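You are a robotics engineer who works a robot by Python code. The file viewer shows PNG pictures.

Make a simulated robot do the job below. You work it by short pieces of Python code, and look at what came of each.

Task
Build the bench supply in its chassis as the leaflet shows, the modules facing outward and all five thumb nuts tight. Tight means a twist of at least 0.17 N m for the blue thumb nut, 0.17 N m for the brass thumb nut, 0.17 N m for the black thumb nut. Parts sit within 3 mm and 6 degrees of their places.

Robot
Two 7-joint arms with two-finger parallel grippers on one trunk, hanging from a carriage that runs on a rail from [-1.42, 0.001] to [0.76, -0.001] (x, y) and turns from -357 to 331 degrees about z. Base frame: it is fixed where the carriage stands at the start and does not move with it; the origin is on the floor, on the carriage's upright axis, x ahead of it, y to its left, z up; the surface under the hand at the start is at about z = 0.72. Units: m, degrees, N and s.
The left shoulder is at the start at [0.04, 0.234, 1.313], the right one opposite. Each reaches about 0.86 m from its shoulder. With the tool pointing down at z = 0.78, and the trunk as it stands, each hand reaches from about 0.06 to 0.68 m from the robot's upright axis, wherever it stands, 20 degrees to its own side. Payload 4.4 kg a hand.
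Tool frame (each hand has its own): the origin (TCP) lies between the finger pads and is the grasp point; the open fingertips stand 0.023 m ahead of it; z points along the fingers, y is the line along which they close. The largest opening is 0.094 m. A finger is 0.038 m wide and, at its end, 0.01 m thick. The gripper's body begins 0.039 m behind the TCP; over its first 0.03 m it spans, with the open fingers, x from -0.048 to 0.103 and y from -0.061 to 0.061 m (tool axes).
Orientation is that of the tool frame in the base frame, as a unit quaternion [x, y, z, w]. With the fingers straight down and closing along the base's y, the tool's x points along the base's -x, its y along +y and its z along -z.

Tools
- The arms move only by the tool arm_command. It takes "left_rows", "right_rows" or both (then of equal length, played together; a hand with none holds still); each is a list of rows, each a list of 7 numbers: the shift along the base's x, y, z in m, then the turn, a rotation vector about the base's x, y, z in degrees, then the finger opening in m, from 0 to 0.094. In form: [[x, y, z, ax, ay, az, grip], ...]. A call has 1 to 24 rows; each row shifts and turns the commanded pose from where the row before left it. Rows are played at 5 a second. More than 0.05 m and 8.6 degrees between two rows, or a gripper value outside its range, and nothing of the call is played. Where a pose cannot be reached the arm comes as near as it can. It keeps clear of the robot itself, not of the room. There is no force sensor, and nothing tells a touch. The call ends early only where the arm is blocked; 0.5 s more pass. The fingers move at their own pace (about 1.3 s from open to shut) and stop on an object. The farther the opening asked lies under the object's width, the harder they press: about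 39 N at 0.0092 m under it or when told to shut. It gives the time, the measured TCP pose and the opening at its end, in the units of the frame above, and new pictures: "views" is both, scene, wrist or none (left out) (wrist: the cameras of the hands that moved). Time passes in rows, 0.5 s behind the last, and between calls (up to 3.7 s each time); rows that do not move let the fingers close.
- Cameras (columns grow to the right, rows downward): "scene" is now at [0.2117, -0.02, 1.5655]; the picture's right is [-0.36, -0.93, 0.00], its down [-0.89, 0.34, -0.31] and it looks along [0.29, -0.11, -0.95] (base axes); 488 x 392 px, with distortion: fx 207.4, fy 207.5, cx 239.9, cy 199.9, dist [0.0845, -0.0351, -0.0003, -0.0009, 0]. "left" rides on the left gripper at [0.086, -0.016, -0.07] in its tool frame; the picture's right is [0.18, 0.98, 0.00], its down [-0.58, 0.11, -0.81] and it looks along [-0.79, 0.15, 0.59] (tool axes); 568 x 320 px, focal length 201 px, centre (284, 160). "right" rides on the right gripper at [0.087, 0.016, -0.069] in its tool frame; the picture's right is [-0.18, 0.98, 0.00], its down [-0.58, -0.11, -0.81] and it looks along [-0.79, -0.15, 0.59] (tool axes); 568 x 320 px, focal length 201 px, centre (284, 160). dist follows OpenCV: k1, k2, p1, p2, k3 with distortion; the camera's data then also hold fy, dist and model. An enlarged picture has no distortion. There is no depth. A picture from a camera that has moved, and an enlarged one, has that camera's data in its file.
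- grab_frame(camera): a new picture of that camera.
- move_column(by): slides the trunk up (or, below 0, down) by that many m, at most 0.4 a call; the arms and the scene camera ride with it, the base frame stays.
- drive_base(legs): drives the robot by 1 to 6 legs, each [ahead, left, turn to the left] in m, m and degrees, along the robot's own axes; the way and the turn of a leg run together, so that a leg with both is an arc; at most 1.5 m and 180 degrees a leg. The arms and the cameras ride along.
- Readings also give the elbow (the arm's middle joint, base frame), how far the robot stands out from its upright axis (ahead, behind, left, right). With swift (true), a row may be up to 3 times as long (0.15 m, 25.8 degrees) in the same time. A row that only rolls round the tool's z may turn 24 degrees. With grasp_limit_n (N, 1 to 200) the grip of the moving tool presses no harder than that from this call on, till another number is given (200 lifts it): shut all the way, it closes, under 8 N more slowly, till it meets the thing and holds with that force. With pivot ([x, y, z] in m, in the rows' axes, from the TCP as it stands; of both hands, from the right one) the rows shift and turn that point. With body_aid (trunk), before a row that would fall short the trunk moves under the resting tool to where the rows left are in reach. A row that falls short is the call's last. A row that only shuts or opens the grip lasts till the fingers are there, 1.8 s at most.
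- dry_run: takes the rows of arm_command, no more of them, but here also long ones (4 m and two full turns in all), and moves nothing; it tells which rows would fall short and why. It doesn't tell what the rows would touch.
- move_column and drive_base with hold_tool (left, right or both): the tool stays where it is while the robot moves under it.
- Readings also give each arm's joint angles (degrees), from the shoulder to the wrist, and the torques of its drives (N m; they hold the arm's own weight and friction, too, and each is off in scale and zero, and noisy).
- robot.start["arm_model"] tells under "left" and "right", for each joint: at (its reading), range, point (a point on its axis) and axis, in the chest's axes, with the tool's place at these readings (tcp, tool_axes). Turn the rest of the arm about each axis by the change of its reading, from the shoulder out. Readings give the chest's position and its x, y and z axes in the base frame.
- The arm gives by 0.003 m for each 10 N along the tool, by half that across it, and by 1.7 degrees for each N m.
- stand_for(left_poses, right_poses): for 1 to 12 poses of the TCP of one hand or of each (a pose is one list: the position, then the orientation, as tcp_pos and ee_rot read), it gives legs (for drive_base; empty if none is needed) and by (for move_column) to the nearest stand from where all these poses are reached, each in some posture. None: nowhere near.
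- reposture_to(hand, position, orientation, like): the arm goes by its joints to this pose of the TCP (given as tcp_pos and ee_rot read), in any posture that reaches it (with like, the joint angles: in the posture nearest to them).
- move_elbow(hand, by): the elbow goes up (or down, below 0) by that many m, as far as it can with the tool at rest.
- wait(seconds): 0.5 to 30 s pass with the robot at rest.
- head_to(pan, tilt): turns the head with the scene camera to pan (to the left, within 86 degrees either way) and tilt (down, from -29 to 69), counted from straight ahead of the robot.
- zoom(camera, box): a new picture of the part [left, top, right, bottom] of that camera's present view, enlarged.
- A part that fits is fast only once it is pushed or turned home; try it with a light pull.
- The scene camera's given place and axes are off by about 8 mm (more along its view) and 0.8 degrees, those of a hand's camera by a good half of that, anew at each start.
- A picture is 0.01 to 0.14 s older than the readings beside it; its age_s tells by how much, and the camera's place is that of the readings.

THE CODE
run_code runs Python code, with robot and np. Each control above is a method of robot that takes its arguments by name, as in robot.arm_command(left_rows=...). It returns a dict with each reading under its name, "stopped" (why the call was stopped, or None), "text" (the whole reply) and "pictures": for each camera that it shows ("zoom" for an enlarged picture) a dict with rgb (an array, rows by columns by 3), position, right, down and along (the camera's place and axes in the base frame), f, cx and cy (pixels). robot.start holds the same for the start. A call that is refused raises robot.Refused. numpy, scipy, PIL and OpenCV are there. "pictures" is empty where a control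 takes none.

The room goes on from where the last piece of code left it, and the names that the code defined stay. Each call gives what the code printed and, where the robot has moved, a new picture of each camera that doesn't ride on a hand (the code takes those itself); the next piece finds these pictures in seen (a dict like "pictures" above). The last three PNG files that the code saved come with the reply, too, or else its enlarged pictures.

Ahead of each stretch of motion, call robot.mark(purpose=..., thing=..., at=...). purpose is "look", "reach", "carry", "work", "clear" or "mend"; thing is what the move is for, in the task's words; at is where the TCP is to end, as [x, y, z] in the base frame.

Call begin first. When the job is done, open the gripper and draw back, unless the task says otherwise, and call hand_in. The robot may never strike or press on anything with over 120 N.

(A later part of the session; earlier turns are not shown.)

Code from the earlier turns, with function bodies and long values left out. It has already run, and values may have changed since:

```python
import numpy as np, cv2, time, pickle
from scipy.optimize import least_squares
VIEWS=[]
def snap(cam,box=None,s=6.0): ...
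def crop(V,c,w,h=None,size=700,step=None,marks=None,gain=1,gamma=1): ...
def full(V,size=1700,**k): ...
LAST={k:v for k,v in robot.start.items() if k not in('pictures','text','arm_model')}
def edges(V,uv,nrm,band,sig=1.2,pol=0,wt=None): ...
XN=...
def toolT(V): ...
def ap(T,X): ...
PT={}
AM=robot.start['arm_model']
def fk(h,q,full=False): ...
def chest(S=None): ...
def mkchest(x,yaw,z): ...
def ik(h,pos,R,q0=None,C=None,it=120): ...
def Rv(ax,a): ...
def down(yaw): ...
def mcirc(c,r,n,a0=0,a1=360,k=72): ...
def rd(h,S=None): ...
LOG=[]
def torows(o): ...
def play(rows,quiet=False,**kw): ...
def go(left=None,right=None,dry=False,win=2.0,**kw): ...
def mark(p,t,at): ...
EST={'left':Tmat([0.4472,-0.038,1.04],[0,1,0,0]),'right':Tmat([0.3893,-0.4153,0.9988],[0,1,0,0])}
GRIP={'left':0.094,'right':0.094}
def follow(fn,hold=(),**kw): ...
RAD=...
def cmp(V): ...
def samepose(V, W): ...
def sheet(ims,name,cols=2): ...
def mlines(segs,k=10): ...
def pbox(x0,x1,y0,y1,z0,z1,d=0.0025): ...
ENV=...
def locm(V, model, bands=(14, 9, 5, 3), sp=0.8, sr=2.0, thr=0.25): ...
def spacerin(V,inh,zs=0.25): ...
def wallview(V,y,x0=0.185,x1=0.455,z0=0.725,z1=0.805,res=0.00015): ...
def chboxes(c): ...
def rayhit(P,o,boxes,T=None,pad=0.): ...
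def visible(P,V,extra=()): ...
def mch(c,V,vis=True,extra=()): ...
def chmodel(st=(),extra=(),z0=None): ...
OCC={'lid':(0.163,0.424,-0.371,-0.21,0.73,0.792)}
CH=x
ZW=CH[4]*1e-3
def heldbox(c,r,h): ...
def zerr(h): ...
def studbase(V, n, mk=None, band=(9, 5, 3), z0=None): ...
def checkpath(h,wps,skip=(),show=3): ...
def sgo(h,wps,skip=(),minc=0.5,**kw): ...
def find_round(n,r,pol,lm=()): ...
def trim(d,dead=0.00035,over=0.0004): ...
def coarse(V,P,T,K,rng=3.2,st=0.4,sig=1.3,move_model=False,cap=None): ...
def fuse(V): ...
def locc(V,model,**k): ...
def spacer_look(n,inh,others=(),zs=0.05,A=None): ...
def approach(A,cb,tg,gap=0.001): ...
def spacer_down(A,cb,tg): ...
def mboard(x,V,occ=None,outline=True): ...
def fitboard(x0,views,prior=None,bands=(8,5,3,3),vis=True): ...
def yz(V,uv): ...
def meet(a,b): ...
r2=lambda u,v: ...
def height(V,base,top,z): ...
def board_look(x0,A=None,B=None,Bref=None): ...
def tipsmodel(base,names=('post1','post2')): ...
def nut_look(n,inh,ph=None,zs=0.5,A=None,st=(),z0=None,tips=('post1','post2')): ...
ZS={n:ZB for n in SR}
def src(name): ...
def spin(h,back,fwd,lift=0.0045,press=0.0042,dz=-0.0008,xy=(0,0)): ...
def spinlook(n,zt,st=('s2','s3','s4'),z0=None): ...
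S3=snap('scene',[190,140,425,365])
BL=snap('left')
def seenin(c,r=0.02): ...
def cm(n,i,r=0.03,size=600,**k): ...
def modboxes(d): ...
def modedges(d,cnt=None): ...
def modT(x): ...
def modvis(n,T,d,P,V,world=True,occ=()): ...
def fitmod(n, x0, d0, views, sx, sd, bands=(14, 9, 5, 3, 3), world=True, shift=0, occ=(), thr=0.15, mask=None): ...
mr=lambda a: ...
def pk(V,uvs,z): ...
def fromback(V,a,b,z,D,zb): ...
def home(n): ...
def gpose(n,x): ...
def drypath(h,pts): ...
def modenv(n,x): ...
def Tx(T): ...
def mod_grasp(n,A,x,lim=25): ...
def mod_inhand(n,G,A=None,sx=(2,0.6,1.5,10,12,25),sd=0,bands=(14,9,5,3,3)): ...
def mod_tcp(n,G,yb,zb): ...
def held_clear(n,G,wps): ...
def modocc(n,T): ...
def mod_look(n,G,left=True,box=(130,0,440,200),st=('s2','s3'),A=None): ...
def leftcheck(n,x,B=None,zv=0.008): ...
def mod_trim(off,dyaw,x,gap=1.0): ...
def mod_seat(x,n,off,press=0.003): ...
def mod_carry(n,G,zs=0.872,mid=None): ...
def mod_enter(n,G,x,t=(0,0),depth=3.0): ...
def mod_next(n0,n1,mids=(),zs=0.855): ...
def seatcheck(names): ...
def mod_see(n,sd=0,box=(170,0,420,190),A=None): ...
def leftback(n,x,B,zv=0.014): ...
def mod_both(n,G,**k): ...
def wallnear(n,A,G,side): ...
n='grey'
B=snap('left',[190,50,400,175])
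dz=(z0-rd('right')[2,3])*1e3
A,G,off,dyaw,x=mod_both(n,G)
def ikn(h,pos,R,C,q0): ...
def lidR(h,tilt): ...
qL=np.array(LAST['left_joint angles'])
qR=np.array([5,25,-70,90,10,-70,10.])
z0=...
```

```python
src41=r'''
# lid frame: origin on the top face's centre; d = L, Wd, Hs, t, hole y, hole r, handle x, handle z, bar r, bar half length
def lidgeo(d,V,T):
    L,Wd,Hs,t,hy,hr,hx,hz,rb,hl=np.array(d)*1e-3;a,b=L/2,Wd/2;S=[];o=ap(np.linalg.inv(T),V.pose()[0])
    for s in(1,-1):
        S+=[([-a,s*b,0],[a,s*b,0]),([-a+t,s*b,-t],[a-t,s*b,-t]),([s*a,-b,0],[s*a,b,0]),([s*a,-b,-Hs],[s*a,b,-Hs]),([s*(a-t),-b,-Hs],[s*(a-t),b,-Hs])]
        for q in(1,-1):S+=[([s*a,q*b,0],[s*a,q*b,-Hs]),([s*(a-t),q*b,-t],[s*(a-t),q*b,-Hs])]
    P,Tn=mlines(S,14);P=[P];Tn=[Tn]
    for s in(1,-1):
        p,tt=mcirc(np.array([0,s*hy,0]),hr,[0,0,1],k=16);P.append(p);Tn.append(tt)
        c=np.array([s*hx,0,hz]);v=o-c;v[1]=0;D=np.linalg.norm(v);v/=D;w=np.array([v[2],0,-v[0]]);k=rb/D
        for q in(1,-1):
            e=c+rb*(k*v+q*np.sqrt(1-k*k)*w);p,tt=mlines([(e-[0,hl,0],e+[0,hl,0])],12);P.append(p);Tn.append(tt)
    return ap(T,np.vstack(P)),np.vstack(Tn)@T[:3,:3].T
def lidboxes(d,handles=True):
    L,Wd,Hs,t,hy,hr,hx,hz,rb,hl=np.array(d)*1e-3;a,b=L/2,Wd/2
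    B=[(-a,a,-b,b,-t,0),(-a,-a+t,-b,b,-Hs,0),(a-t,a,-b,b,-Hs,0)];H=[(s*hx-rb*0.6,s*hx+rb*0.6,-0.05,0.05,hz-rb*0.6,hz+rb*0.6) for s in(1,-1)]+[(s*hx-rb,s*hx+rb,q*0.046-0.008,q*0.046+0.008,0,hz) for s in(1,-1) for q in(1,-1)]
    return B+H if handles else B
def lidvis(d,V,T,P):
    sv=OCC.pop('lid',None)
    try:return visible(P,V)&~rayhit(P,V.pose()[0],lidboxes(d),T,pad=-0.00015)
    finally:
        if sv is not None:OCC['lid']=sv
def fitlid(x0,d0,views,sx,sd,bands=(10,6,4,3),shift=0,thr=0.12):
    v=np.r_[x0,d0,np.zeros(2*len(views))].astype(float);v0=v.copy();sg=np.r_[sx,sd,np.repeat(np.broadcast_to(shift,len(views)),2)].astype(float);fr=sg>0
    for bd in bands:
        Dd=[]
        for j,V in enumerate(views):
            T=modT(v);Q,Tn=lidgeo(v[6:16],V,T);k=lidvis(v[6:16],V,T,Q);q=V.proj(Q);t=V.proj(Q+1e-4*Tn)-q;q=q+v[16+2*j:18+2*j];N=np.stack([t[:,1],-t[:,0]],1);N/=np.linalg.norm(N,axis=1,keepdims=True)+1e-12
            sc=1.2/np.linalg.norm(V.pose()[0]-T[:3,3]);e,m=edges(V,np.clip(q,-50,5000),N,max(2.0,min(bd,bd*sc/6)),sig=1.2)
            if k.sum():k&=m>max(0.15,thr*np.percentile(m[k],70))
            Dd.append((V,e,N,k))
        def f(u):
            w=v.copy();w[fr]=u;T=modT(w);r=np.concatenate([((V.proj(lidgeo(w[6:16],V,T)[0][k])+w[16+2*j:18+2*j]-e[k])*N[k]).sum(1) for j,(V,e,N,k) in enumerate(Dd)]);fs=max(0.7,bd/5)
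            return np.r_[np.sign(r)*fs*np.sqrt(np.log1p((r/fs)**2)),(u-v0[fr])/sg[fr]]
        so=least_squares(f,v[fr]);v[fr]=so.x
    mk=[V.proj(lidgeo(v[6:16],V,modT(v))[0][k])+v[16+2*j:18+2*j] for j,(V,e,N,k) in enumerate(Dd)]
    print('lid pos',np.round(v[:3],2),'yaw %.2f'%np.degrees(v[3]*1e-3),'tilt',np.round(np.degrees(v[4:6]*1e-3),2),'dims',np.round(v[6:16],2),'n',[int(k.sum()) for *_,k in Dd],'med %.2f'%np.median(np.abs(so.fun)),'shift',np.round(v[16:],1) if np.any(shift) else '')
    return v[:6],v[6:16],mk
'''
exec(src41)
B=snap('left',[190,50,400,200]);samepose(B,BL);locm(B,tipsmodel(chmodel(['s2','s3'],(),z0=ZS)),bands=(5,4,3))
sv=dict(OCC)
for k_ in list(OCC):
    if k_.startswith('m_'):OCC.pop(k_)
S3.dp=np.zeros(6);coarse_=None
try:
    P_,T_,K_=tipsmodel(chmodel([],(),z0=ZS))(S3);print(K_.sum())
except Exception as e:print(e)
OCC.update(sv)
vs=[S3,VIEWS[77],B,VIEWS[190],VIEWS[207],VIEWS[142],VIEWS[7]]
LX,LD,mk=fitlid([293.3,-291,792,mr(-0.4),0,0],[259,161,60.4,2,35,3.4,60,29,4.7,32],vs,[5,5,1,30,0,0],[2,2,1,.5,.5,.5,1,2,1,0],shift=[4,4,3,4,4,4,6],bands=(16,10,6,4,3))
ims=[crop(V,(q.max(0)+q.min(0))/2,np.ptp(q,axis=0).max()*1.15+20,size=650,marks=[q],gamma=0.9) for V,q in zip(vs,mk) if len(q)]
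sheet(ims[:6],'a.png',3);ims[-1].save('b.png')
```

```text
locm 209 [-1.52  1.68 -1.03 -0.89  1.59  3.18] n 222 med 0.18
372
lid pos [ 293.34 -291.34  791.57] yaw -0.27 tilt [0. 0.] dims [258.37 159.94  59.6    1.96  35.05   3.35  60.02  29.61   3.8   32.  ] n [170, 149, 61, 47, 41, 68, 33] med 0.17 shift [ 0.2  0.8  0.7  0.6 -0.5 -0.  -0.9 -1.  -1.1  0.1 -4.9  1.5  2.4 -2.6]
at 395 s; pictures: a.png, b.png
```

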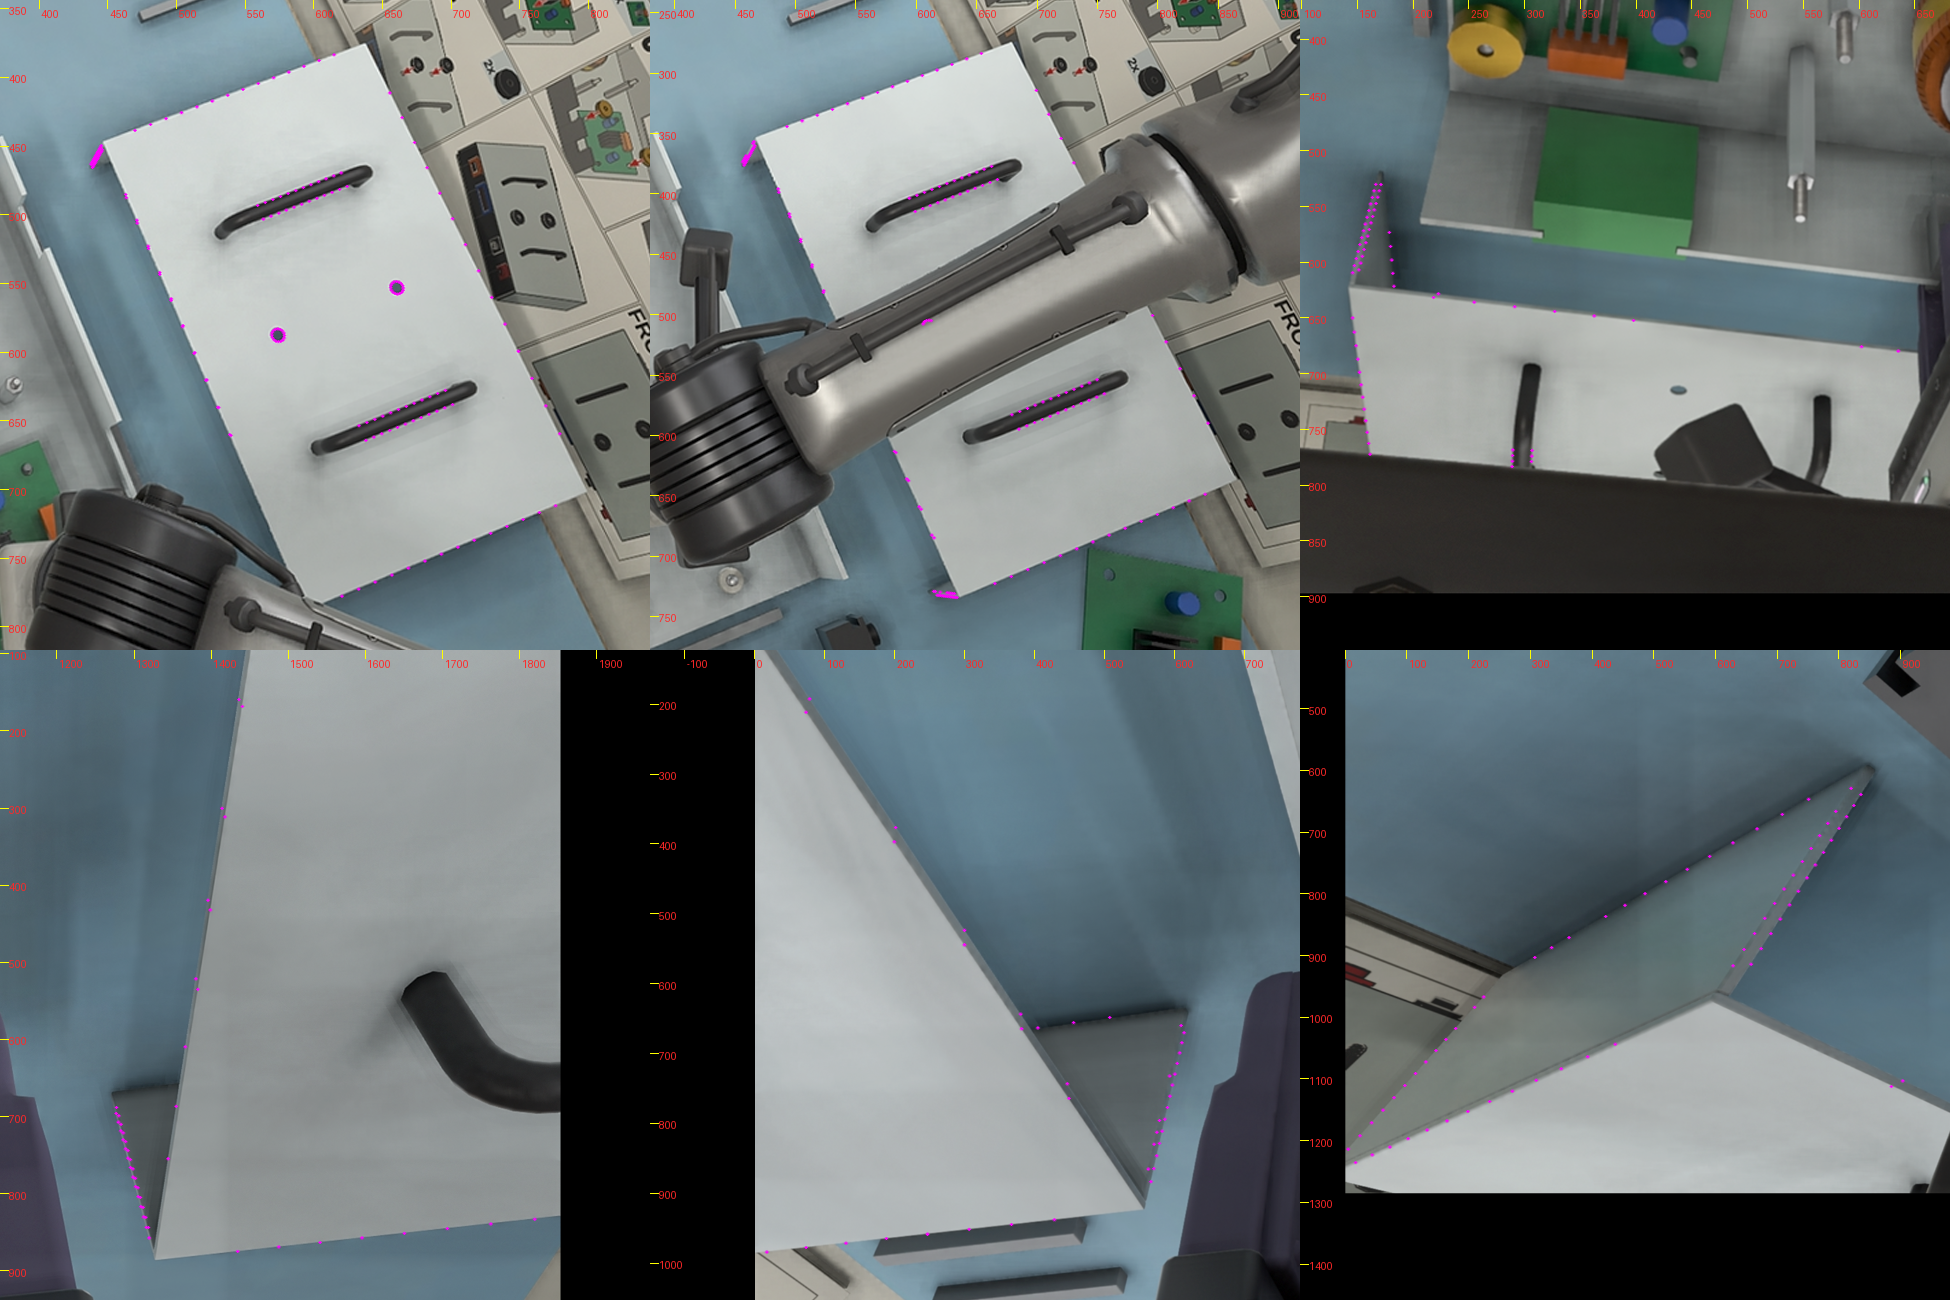

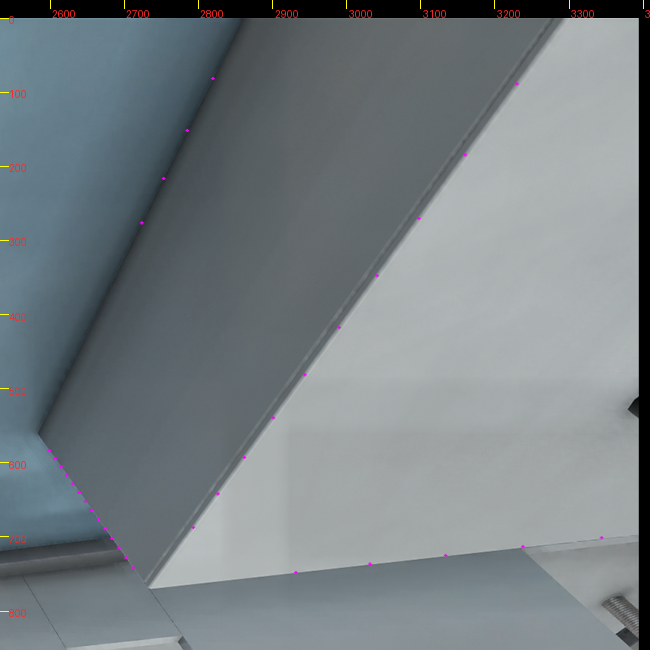

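```python
mod_next('grey',None)
p=EST['right'][:3,3].copy()
r=sgo('right',[(p+[0,0,0.03],None,None,0.45),(p+[0.012,0.03,0.085],down(12),0.03)],skip=('m_grey',))
print(EST['left'][:3,3],toolT(B)[:3,3]);EST['left'][:3,3]=toolT(B)[:3,3]
mark('reach','lid',[0.233,-0.291,0.83])
r=follow(robot.drive_base,legs=[[0,0,-45]])
XN['scene']=np.eye(4)
S4=snap('scene',[110,90,340,345]);full(S4,1500).save('a.png')
```

```text
rows 6 clearance [(10.5, 'back', 'tip-1', 0), (22.2, 'toroid', 'tip+1', 0), (27.6, 'lid', 'tip-1', 0)]
t=397.6 stopped: None
  right [ 0.4053 -0.1225  0.8987] d(mm) [-0.3  1.9  1.3] d(deg) [ 0.2  0.  -0.1] w 0.0299 q [  4.  16. -36. 104.  16. -97.  27.] tq [7.79, 0.45, 1.35, 7.85, -0.05, -0.18, 0.07] elb [ 0.15 -0.32  1.05]
[0.2745 0.1263 1.0318] [0.2739 0.1243 1.0304]
t=400.1 stopped: None
  left [ 0.2993 -0.0665  1.0294] d(mm) [ 1.5  0.1 -1. ] d(deg) [-0.   0.2  0.1] w 0.094 q [  54.   38. -106.  139.   43.  -88.   16.] tq [10.03, 1.78, 4.32, 6.03, 0.04, -0.2, -0.23] elb [0.57 0.11 1.22]
  right [ 0.2168 -0.3347  0.8973] d(mm) [ 1.8  0.8 -0.1] d(deg) [ 0.2 -0.1 -0.2] w 0.0299 q [  4.  16. -36. 104.  16. -97.  27.] tq [8.43, 0.12, 1.39, 8.25, -0.1, -0.3, 0.13] elb [-0.11 -0.29  1.05]
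  base [0.0576, -0.0001, -45.4] [0.0552, 0.0003, 1.4129]
at 400 s; pictures: scene, a.png
```

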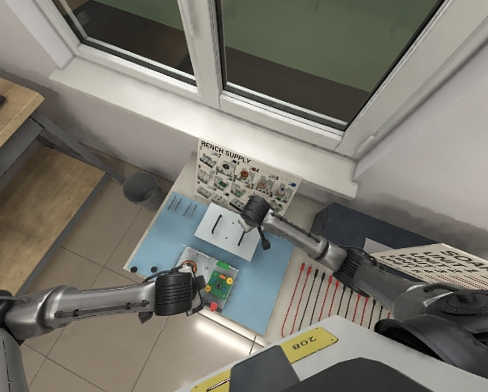

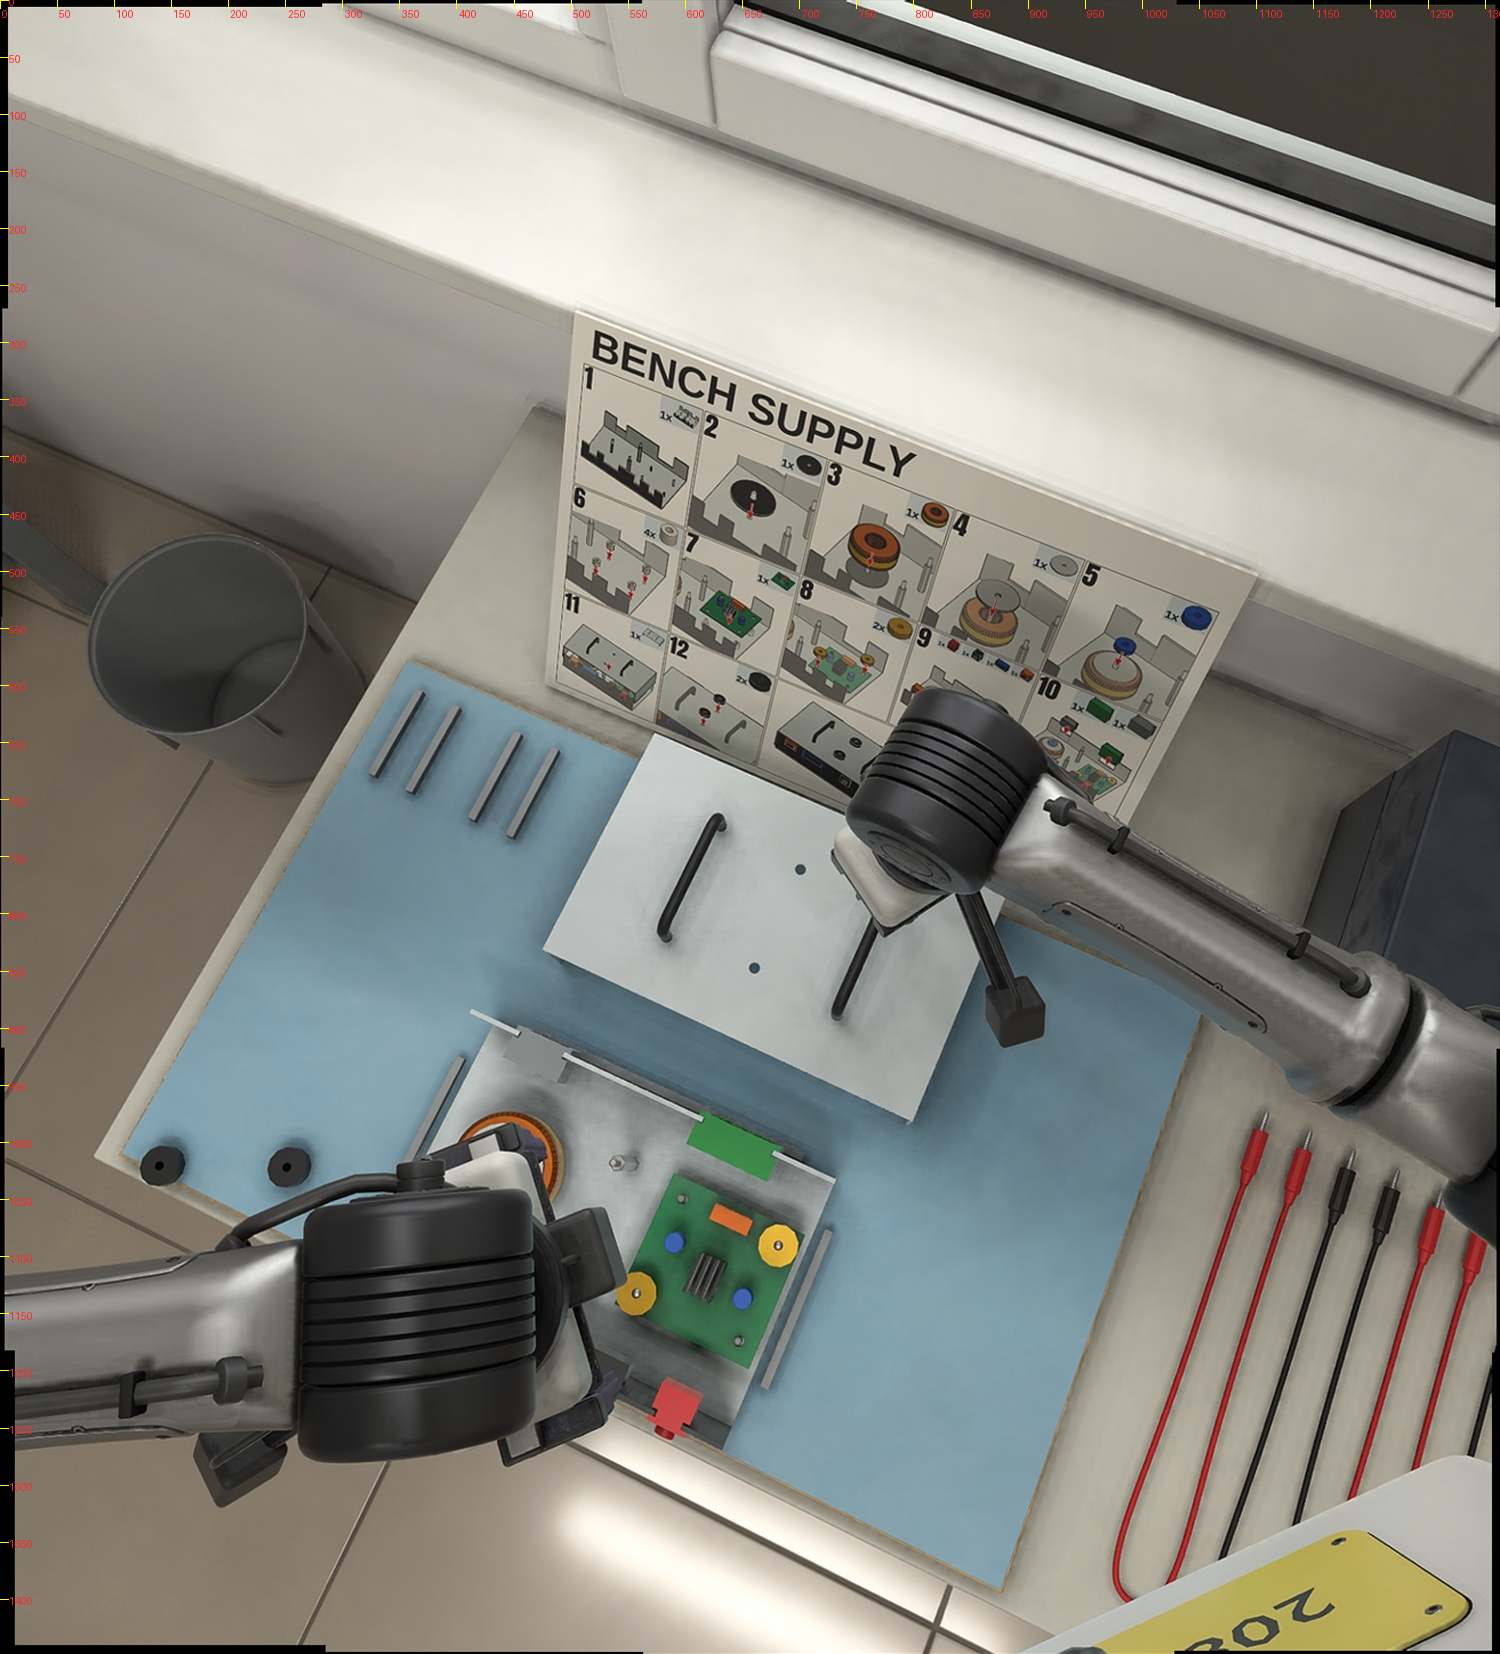

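```python
TL=modT(LX);TILT=12
def lidpose(h,T,back=0.0):
    R=T[:3,:3]@lidR(h,TILT);return ap(T,[0.060*(1 if h=='left' else -1),0,LD[7]*1e-3])-R[:,2]*(0.008+back),R
def lidenv(T):
    ENV['lid']=ap(T,np.vstack([pbox(*b,d=0.004) for b in lidboxes(LD,False)]))
    for s,nm in((1,'hL'),(-1,'hR')):ENV[nm]=ap(T,np.vstack([pbox(s*0.06-0.004,s*0.06+0.004,-0.04,0.04,0.0256,0.0336,d=0.003)]+[pbox(s*0.06-0.004,s*0.06+0.004,q*0.046-0.007,q*0.046+0.005,0,0.03,d=0.003) for q in(1,-1)]))
lidenv(TL)
ENV['leaflet']=np.array([[x_,-0.39-0.155*t_,0.72+0.26*t_] for x_ in np.arange(0.11,0.531,0.006) for t_ in np.linspace(0,1,50)])
pl,Rl=lidpose('left',TL,0.03);pr,Rr=lidpose('right',TL,0.03);pl2,_=lidpose('left',TL,0.06);pr2,_=lidpose('right',TL,0.05)
WL=[([0.365,-0.215,0.955],Rv([0,1,0],8)@down(-100),0.045),(pl2,Rl,0.03),(pl,None,None,0.4)]
WR=[([0.212,-0.315,0.895],Rv([0,1,0],-5)@down(30)),(pr2,Rr),(pr,None,None,0.4)]
checkpath('left',WL);checkpath('right',WR)
r=go(left=WL,right=WR,dry=True)
# the whole carry, coarsely
def coarse_rows(h,ps):
    o=[(EST[h][:3,3],EST[h][:3,:3],0.03)]+[(p,R,0.03) for p,R in ps];return torows(o)
TH=np.eye(4);TH[:3,3]=[0.31915,-0.0809,ZW+0.002]
def up(T,z):T=T.copy();T[2,3]+=z;return T
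seq=lambda h:[(WL if h=='left' else WR)[0][:2],lidpose(h,TL,0.03),lidpose(h,TL),lidpose(h,up(TL,0.08)),lidpose(h,up(TH,0.072)),lidpose(h,TH)]
print(robot.dry_run(left_rows=coarse_rows('left',[(np.array(p),R) for p,R in seq('left')]),right_rows=coarse_rows('right',[(np.array(p),R) for p,R in seq('right')]))['text'])
```

```text
rows 11 clearance [(15.4, 'hL', 'tip-1', 10), (38.4, 'lid', 'tip+1', 10), (98.4, 'mat', 'tip+1', 10)]
rows 18 clearance [(15.4, 'hR', 'tip-1', 17), (38.4, 'lid', 'tip+1', 17), (98.3, 'leaflet', 'tip-1', 0)]
18 rows; every row is in reach
every row is in reach
at 400 s; pictures: scene
```

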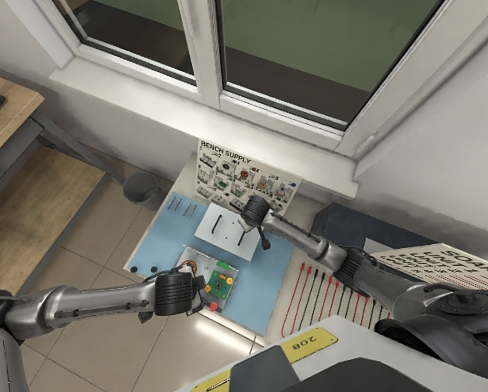

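```python
GRIP['left']=0.03;GRIP['right']=0.03;WL[0]=WL[0][:2];WL[1]=WL[1][:2]
r=go(left=WL,right=WR)
def lid_see(Ts,tight=False):
    out={};ims=[]
    for h in('left','right'):
        V=snap(h,[40,0,528,200]);fuse(V);cmp(V);x0=Tx(Ts[h](V) if callable(Ts[h]) else Ts[h])
        x,d,mk=fitlid(x0,LD,[V],[4,4,2,15,5,5],np.zeros(10),bands=(12,8,5,3) if tight else (30,18,10,5,3));out[h]=(V,x,np.linalg.inv(toolT(V))@modT(x));ims.append(full(V,1500,marks=mk))
    sheet(ims,'a.png',1);return out
O=lid_see({'left':TL,'right':TL})
S5=snap('scene',[110,150,340,345]);full(S5,1400).save('b.png')
```

```text
t=404.1 stopped: None
  left [ 0.3628 -0.2928  0.8579] d(mm) [ 1.6 -1.1 -0.5] d(deg) [-0.1  0.1 -0.2] w 0.0303 q [ 45.  14. -89.  72.  62. -65.  15.] tq [15.44, -2.57, 4.5, 4.63, 0.35, -0.16, -0.28] elb [ 0.48 -0.    1.15]
  right [ 0.2267 -0.2913  0.8592] d(mm) [ 1.3 -0.3  0.8] d(deg) [-0.1  0.3 -0.5] w 0.0299 q [ 23.  30. -75. 102.  25. -69. -64.] tq [10.04, 2.0, 3.73, 7.46, -0.32, -0.04, 0.17] elb [-0.1  -0.41  1.1 ]
view 211 left [ 0.362  -0.2923  0.8582] -EST mm [ 0.7 -0.6 -0.2] deg [-0.09  0.11 -0.13]
lid pos [ 292.97 -289.91  791.31] yaw -0.63 tilt [-0.35 -0.16] dims [258.37 159.94  59.6    1.96  35.05   3.35  60.02  29.61   3.8   32.  ] n [69] med 0.47 shift 
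view 212 right [ 0.2264 -0.2914  0.8587] -EST mm [ 1.  -0.4  0.4] deg [-0.03  0.17 -0.2 ]
lid pos [ 293.38 -290.39  790.66] yaw -0.26 tilt [ 0.01 -0.34] dims [258.37 159.94  59.6    1.96  35.05   3.35  60.02  29.61   3.8   32.  ] n [59] med 0.17 shift
at 404 s; pictures: scene, a.png, b.png
```

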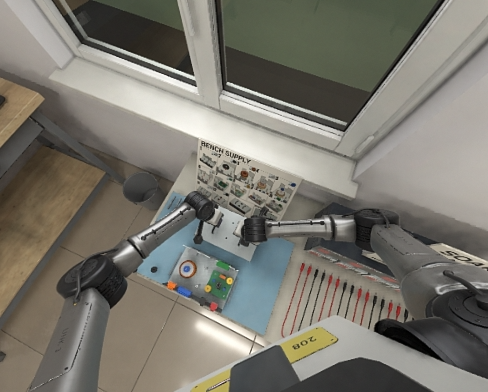

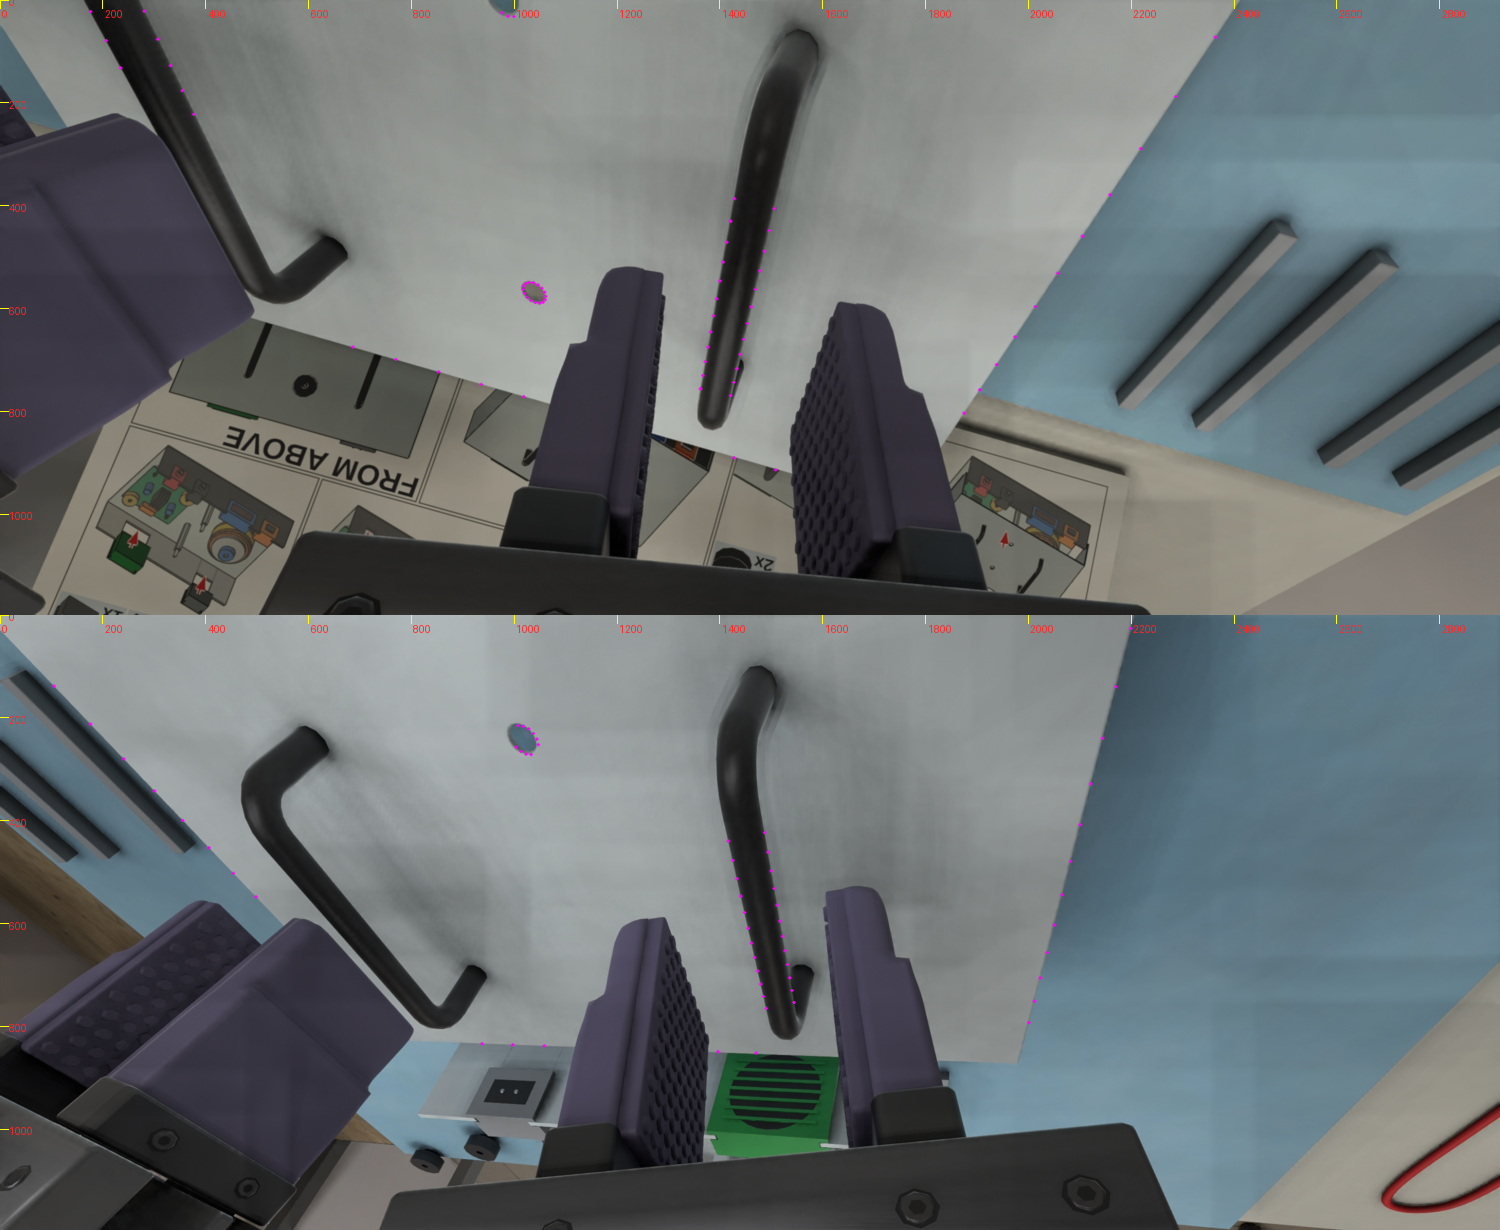

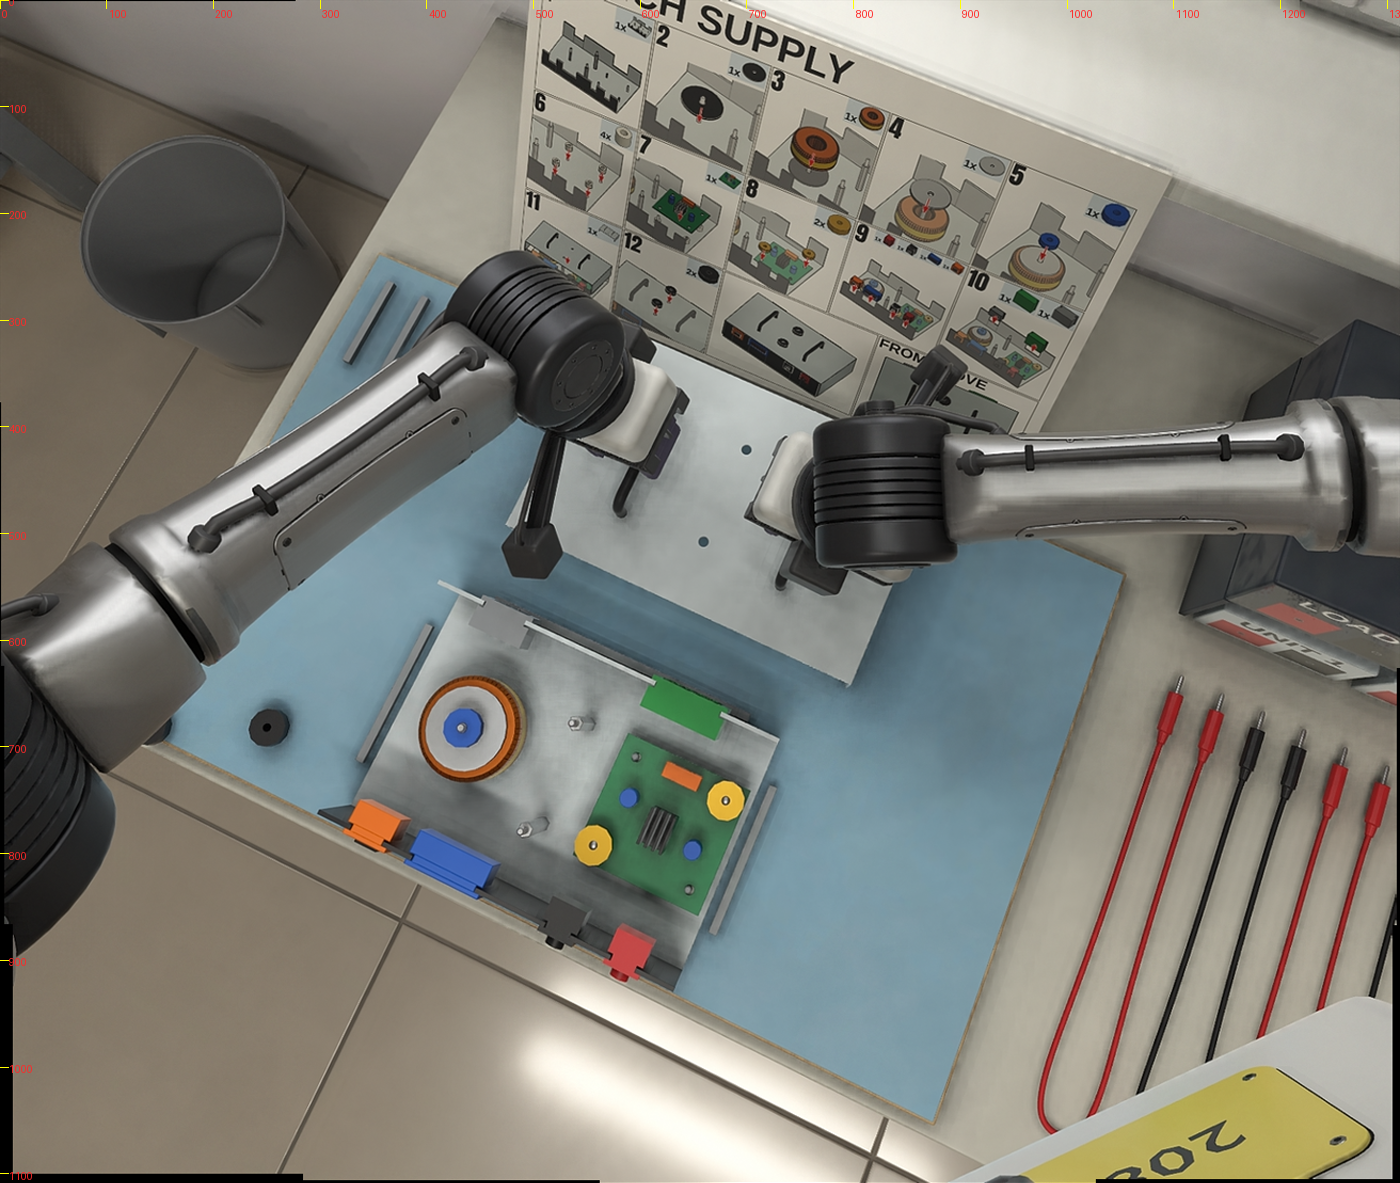

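```python
def tips_only(V):
    o=[mcirc(PT[n_],RAD[n_][0],[0,0,1],k=12) for n_ in('post1','post2')]+[mcirc([*PT[n_][:2],0.762],0.0123,[0,0,1],k=24) for n_ in('s1','s4')];P,T=mch(CH,V,False);K=visible(P,V)
    return np.vstack([P]+[a for a,_ in o]),np.vstack([T]+[b for _,b in o]),np.r_[K,np.ones(72,bool)]
S5.dp=np.zeros(6)
for bands in((12,8,5,3),(3,2.5)):locm(S5,tips_only,bands=bands,sp=3,sr=4)
q=S5.proj(S5.fitpts);x_,d_,mk=fitlid(LX,LD,[S5],[3,3,0.01,10,0,0],np.zeros(10))
crop(S5,(620,650),700,size=1400,marks=[q]+mk).save('a.png')
W={}
for h in('left','right'):
    V,x,G_=O[h];Tl=modT(np.r_[x[:3],LX[3],0,0]);g,R=lidpose(h,Tl);d=g-toolT(V)[:3,3];print(h,np.round(d*1e3,1));W[h]=[(EST[h][:3,3]+d,R,None,0.25)]
mark('reach','lid',W['right'][0][0])
r=go(left=W['left'],right=W['right'],win=1.0)
O=lid_see({'left':TL,'right':TL},tight=True)
for h in O:print(h,'bar in tool',np.round(ap(O[h][2],[0.06*(1 if h=='left' else -1),0,LD[7]*1e-3])*1e3,2))
crop(S5,(620,650),700,size=1400,marks=[q]+mk).save('b.png')
```

```text
locm 213 [ 0.35 -0.43 -0.05 -0.05 -0.83  2.42] n 186 med 0.19
locm 213 [ 0.36 -0.63 -0.06  0.15 -0.84  2.55] n 202 med 0.18
lid pos [ 293.17 -291.44  791.57] yaw -0.35 tilt [0. 0.] dims [258.37 159.94  59.6    1.96  35.05   3.35  60.02  29.61   3.8   32.  ] n [86] med 0.10 shift 
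left [ -7.3   2.1 -29.5]
right [  5.3   1.3 -30.6]
t=405.2 stopped: None
  left [ 0.3554 -0.2891  0.8262] d(mm) [ 1.5  0.4 -2.7] d(deg) [-0.2  0.2 -0.2] w 0.0303 q [ 43.  12. -89.  67.  61. -62.  13.] tq [15.66, -3.23, 4.37, 4.15, 0.27, -0.32, -0.23] elb [ 0.46 -0.01  1.14]
  right [ 0.2333 -0.2893  0.8292] d(mm) [2.6 0.4 1.5] d(deg) [-0.1  0.3 -0.5] w 0.0299 q [ 22.  28. -76.  95.  24. -65. -65.] tq [9.61, 1.73, 3.32, 7.39, -0.19, -0.02, 0.08] elb [-0.09 -0.39  1.09]
view 214 left [ 0.3544 -0.2893  0.8279] -EST mm [ 0.5  0.3 -1. ] deg [-0.11  0.13 -0.12]
lid pos [ 293.27 -290.26  792.42] yaw -0.39 tilt [0.15 0.03] dims [258.37 159.94  59.6    1.96  35.05   3.35  60.02  29.61   3.8   32.  ] n [72] med 0.41 shift 
view 215 right [ 0.2327 -0.2892  0.8281] -EST mm [1.9 0.6 0.4] deg [ 0.01  0.17 -0.25]
lid pos [ 292.63 -290.62  791.41] yaw -0.31 tilt [-0.16 -0.57] dims [258.37 159.94  59.6    1.96  35.05   3.35  60.02  29.61   3.8   32.  ] n [58] med 0.47 shift 
left bar in tool [-1.46  0.12  6.05]
right bar in tool [1.05 1.89 7.44]
at 405 s; pictures: scene, a.png, b.png
```

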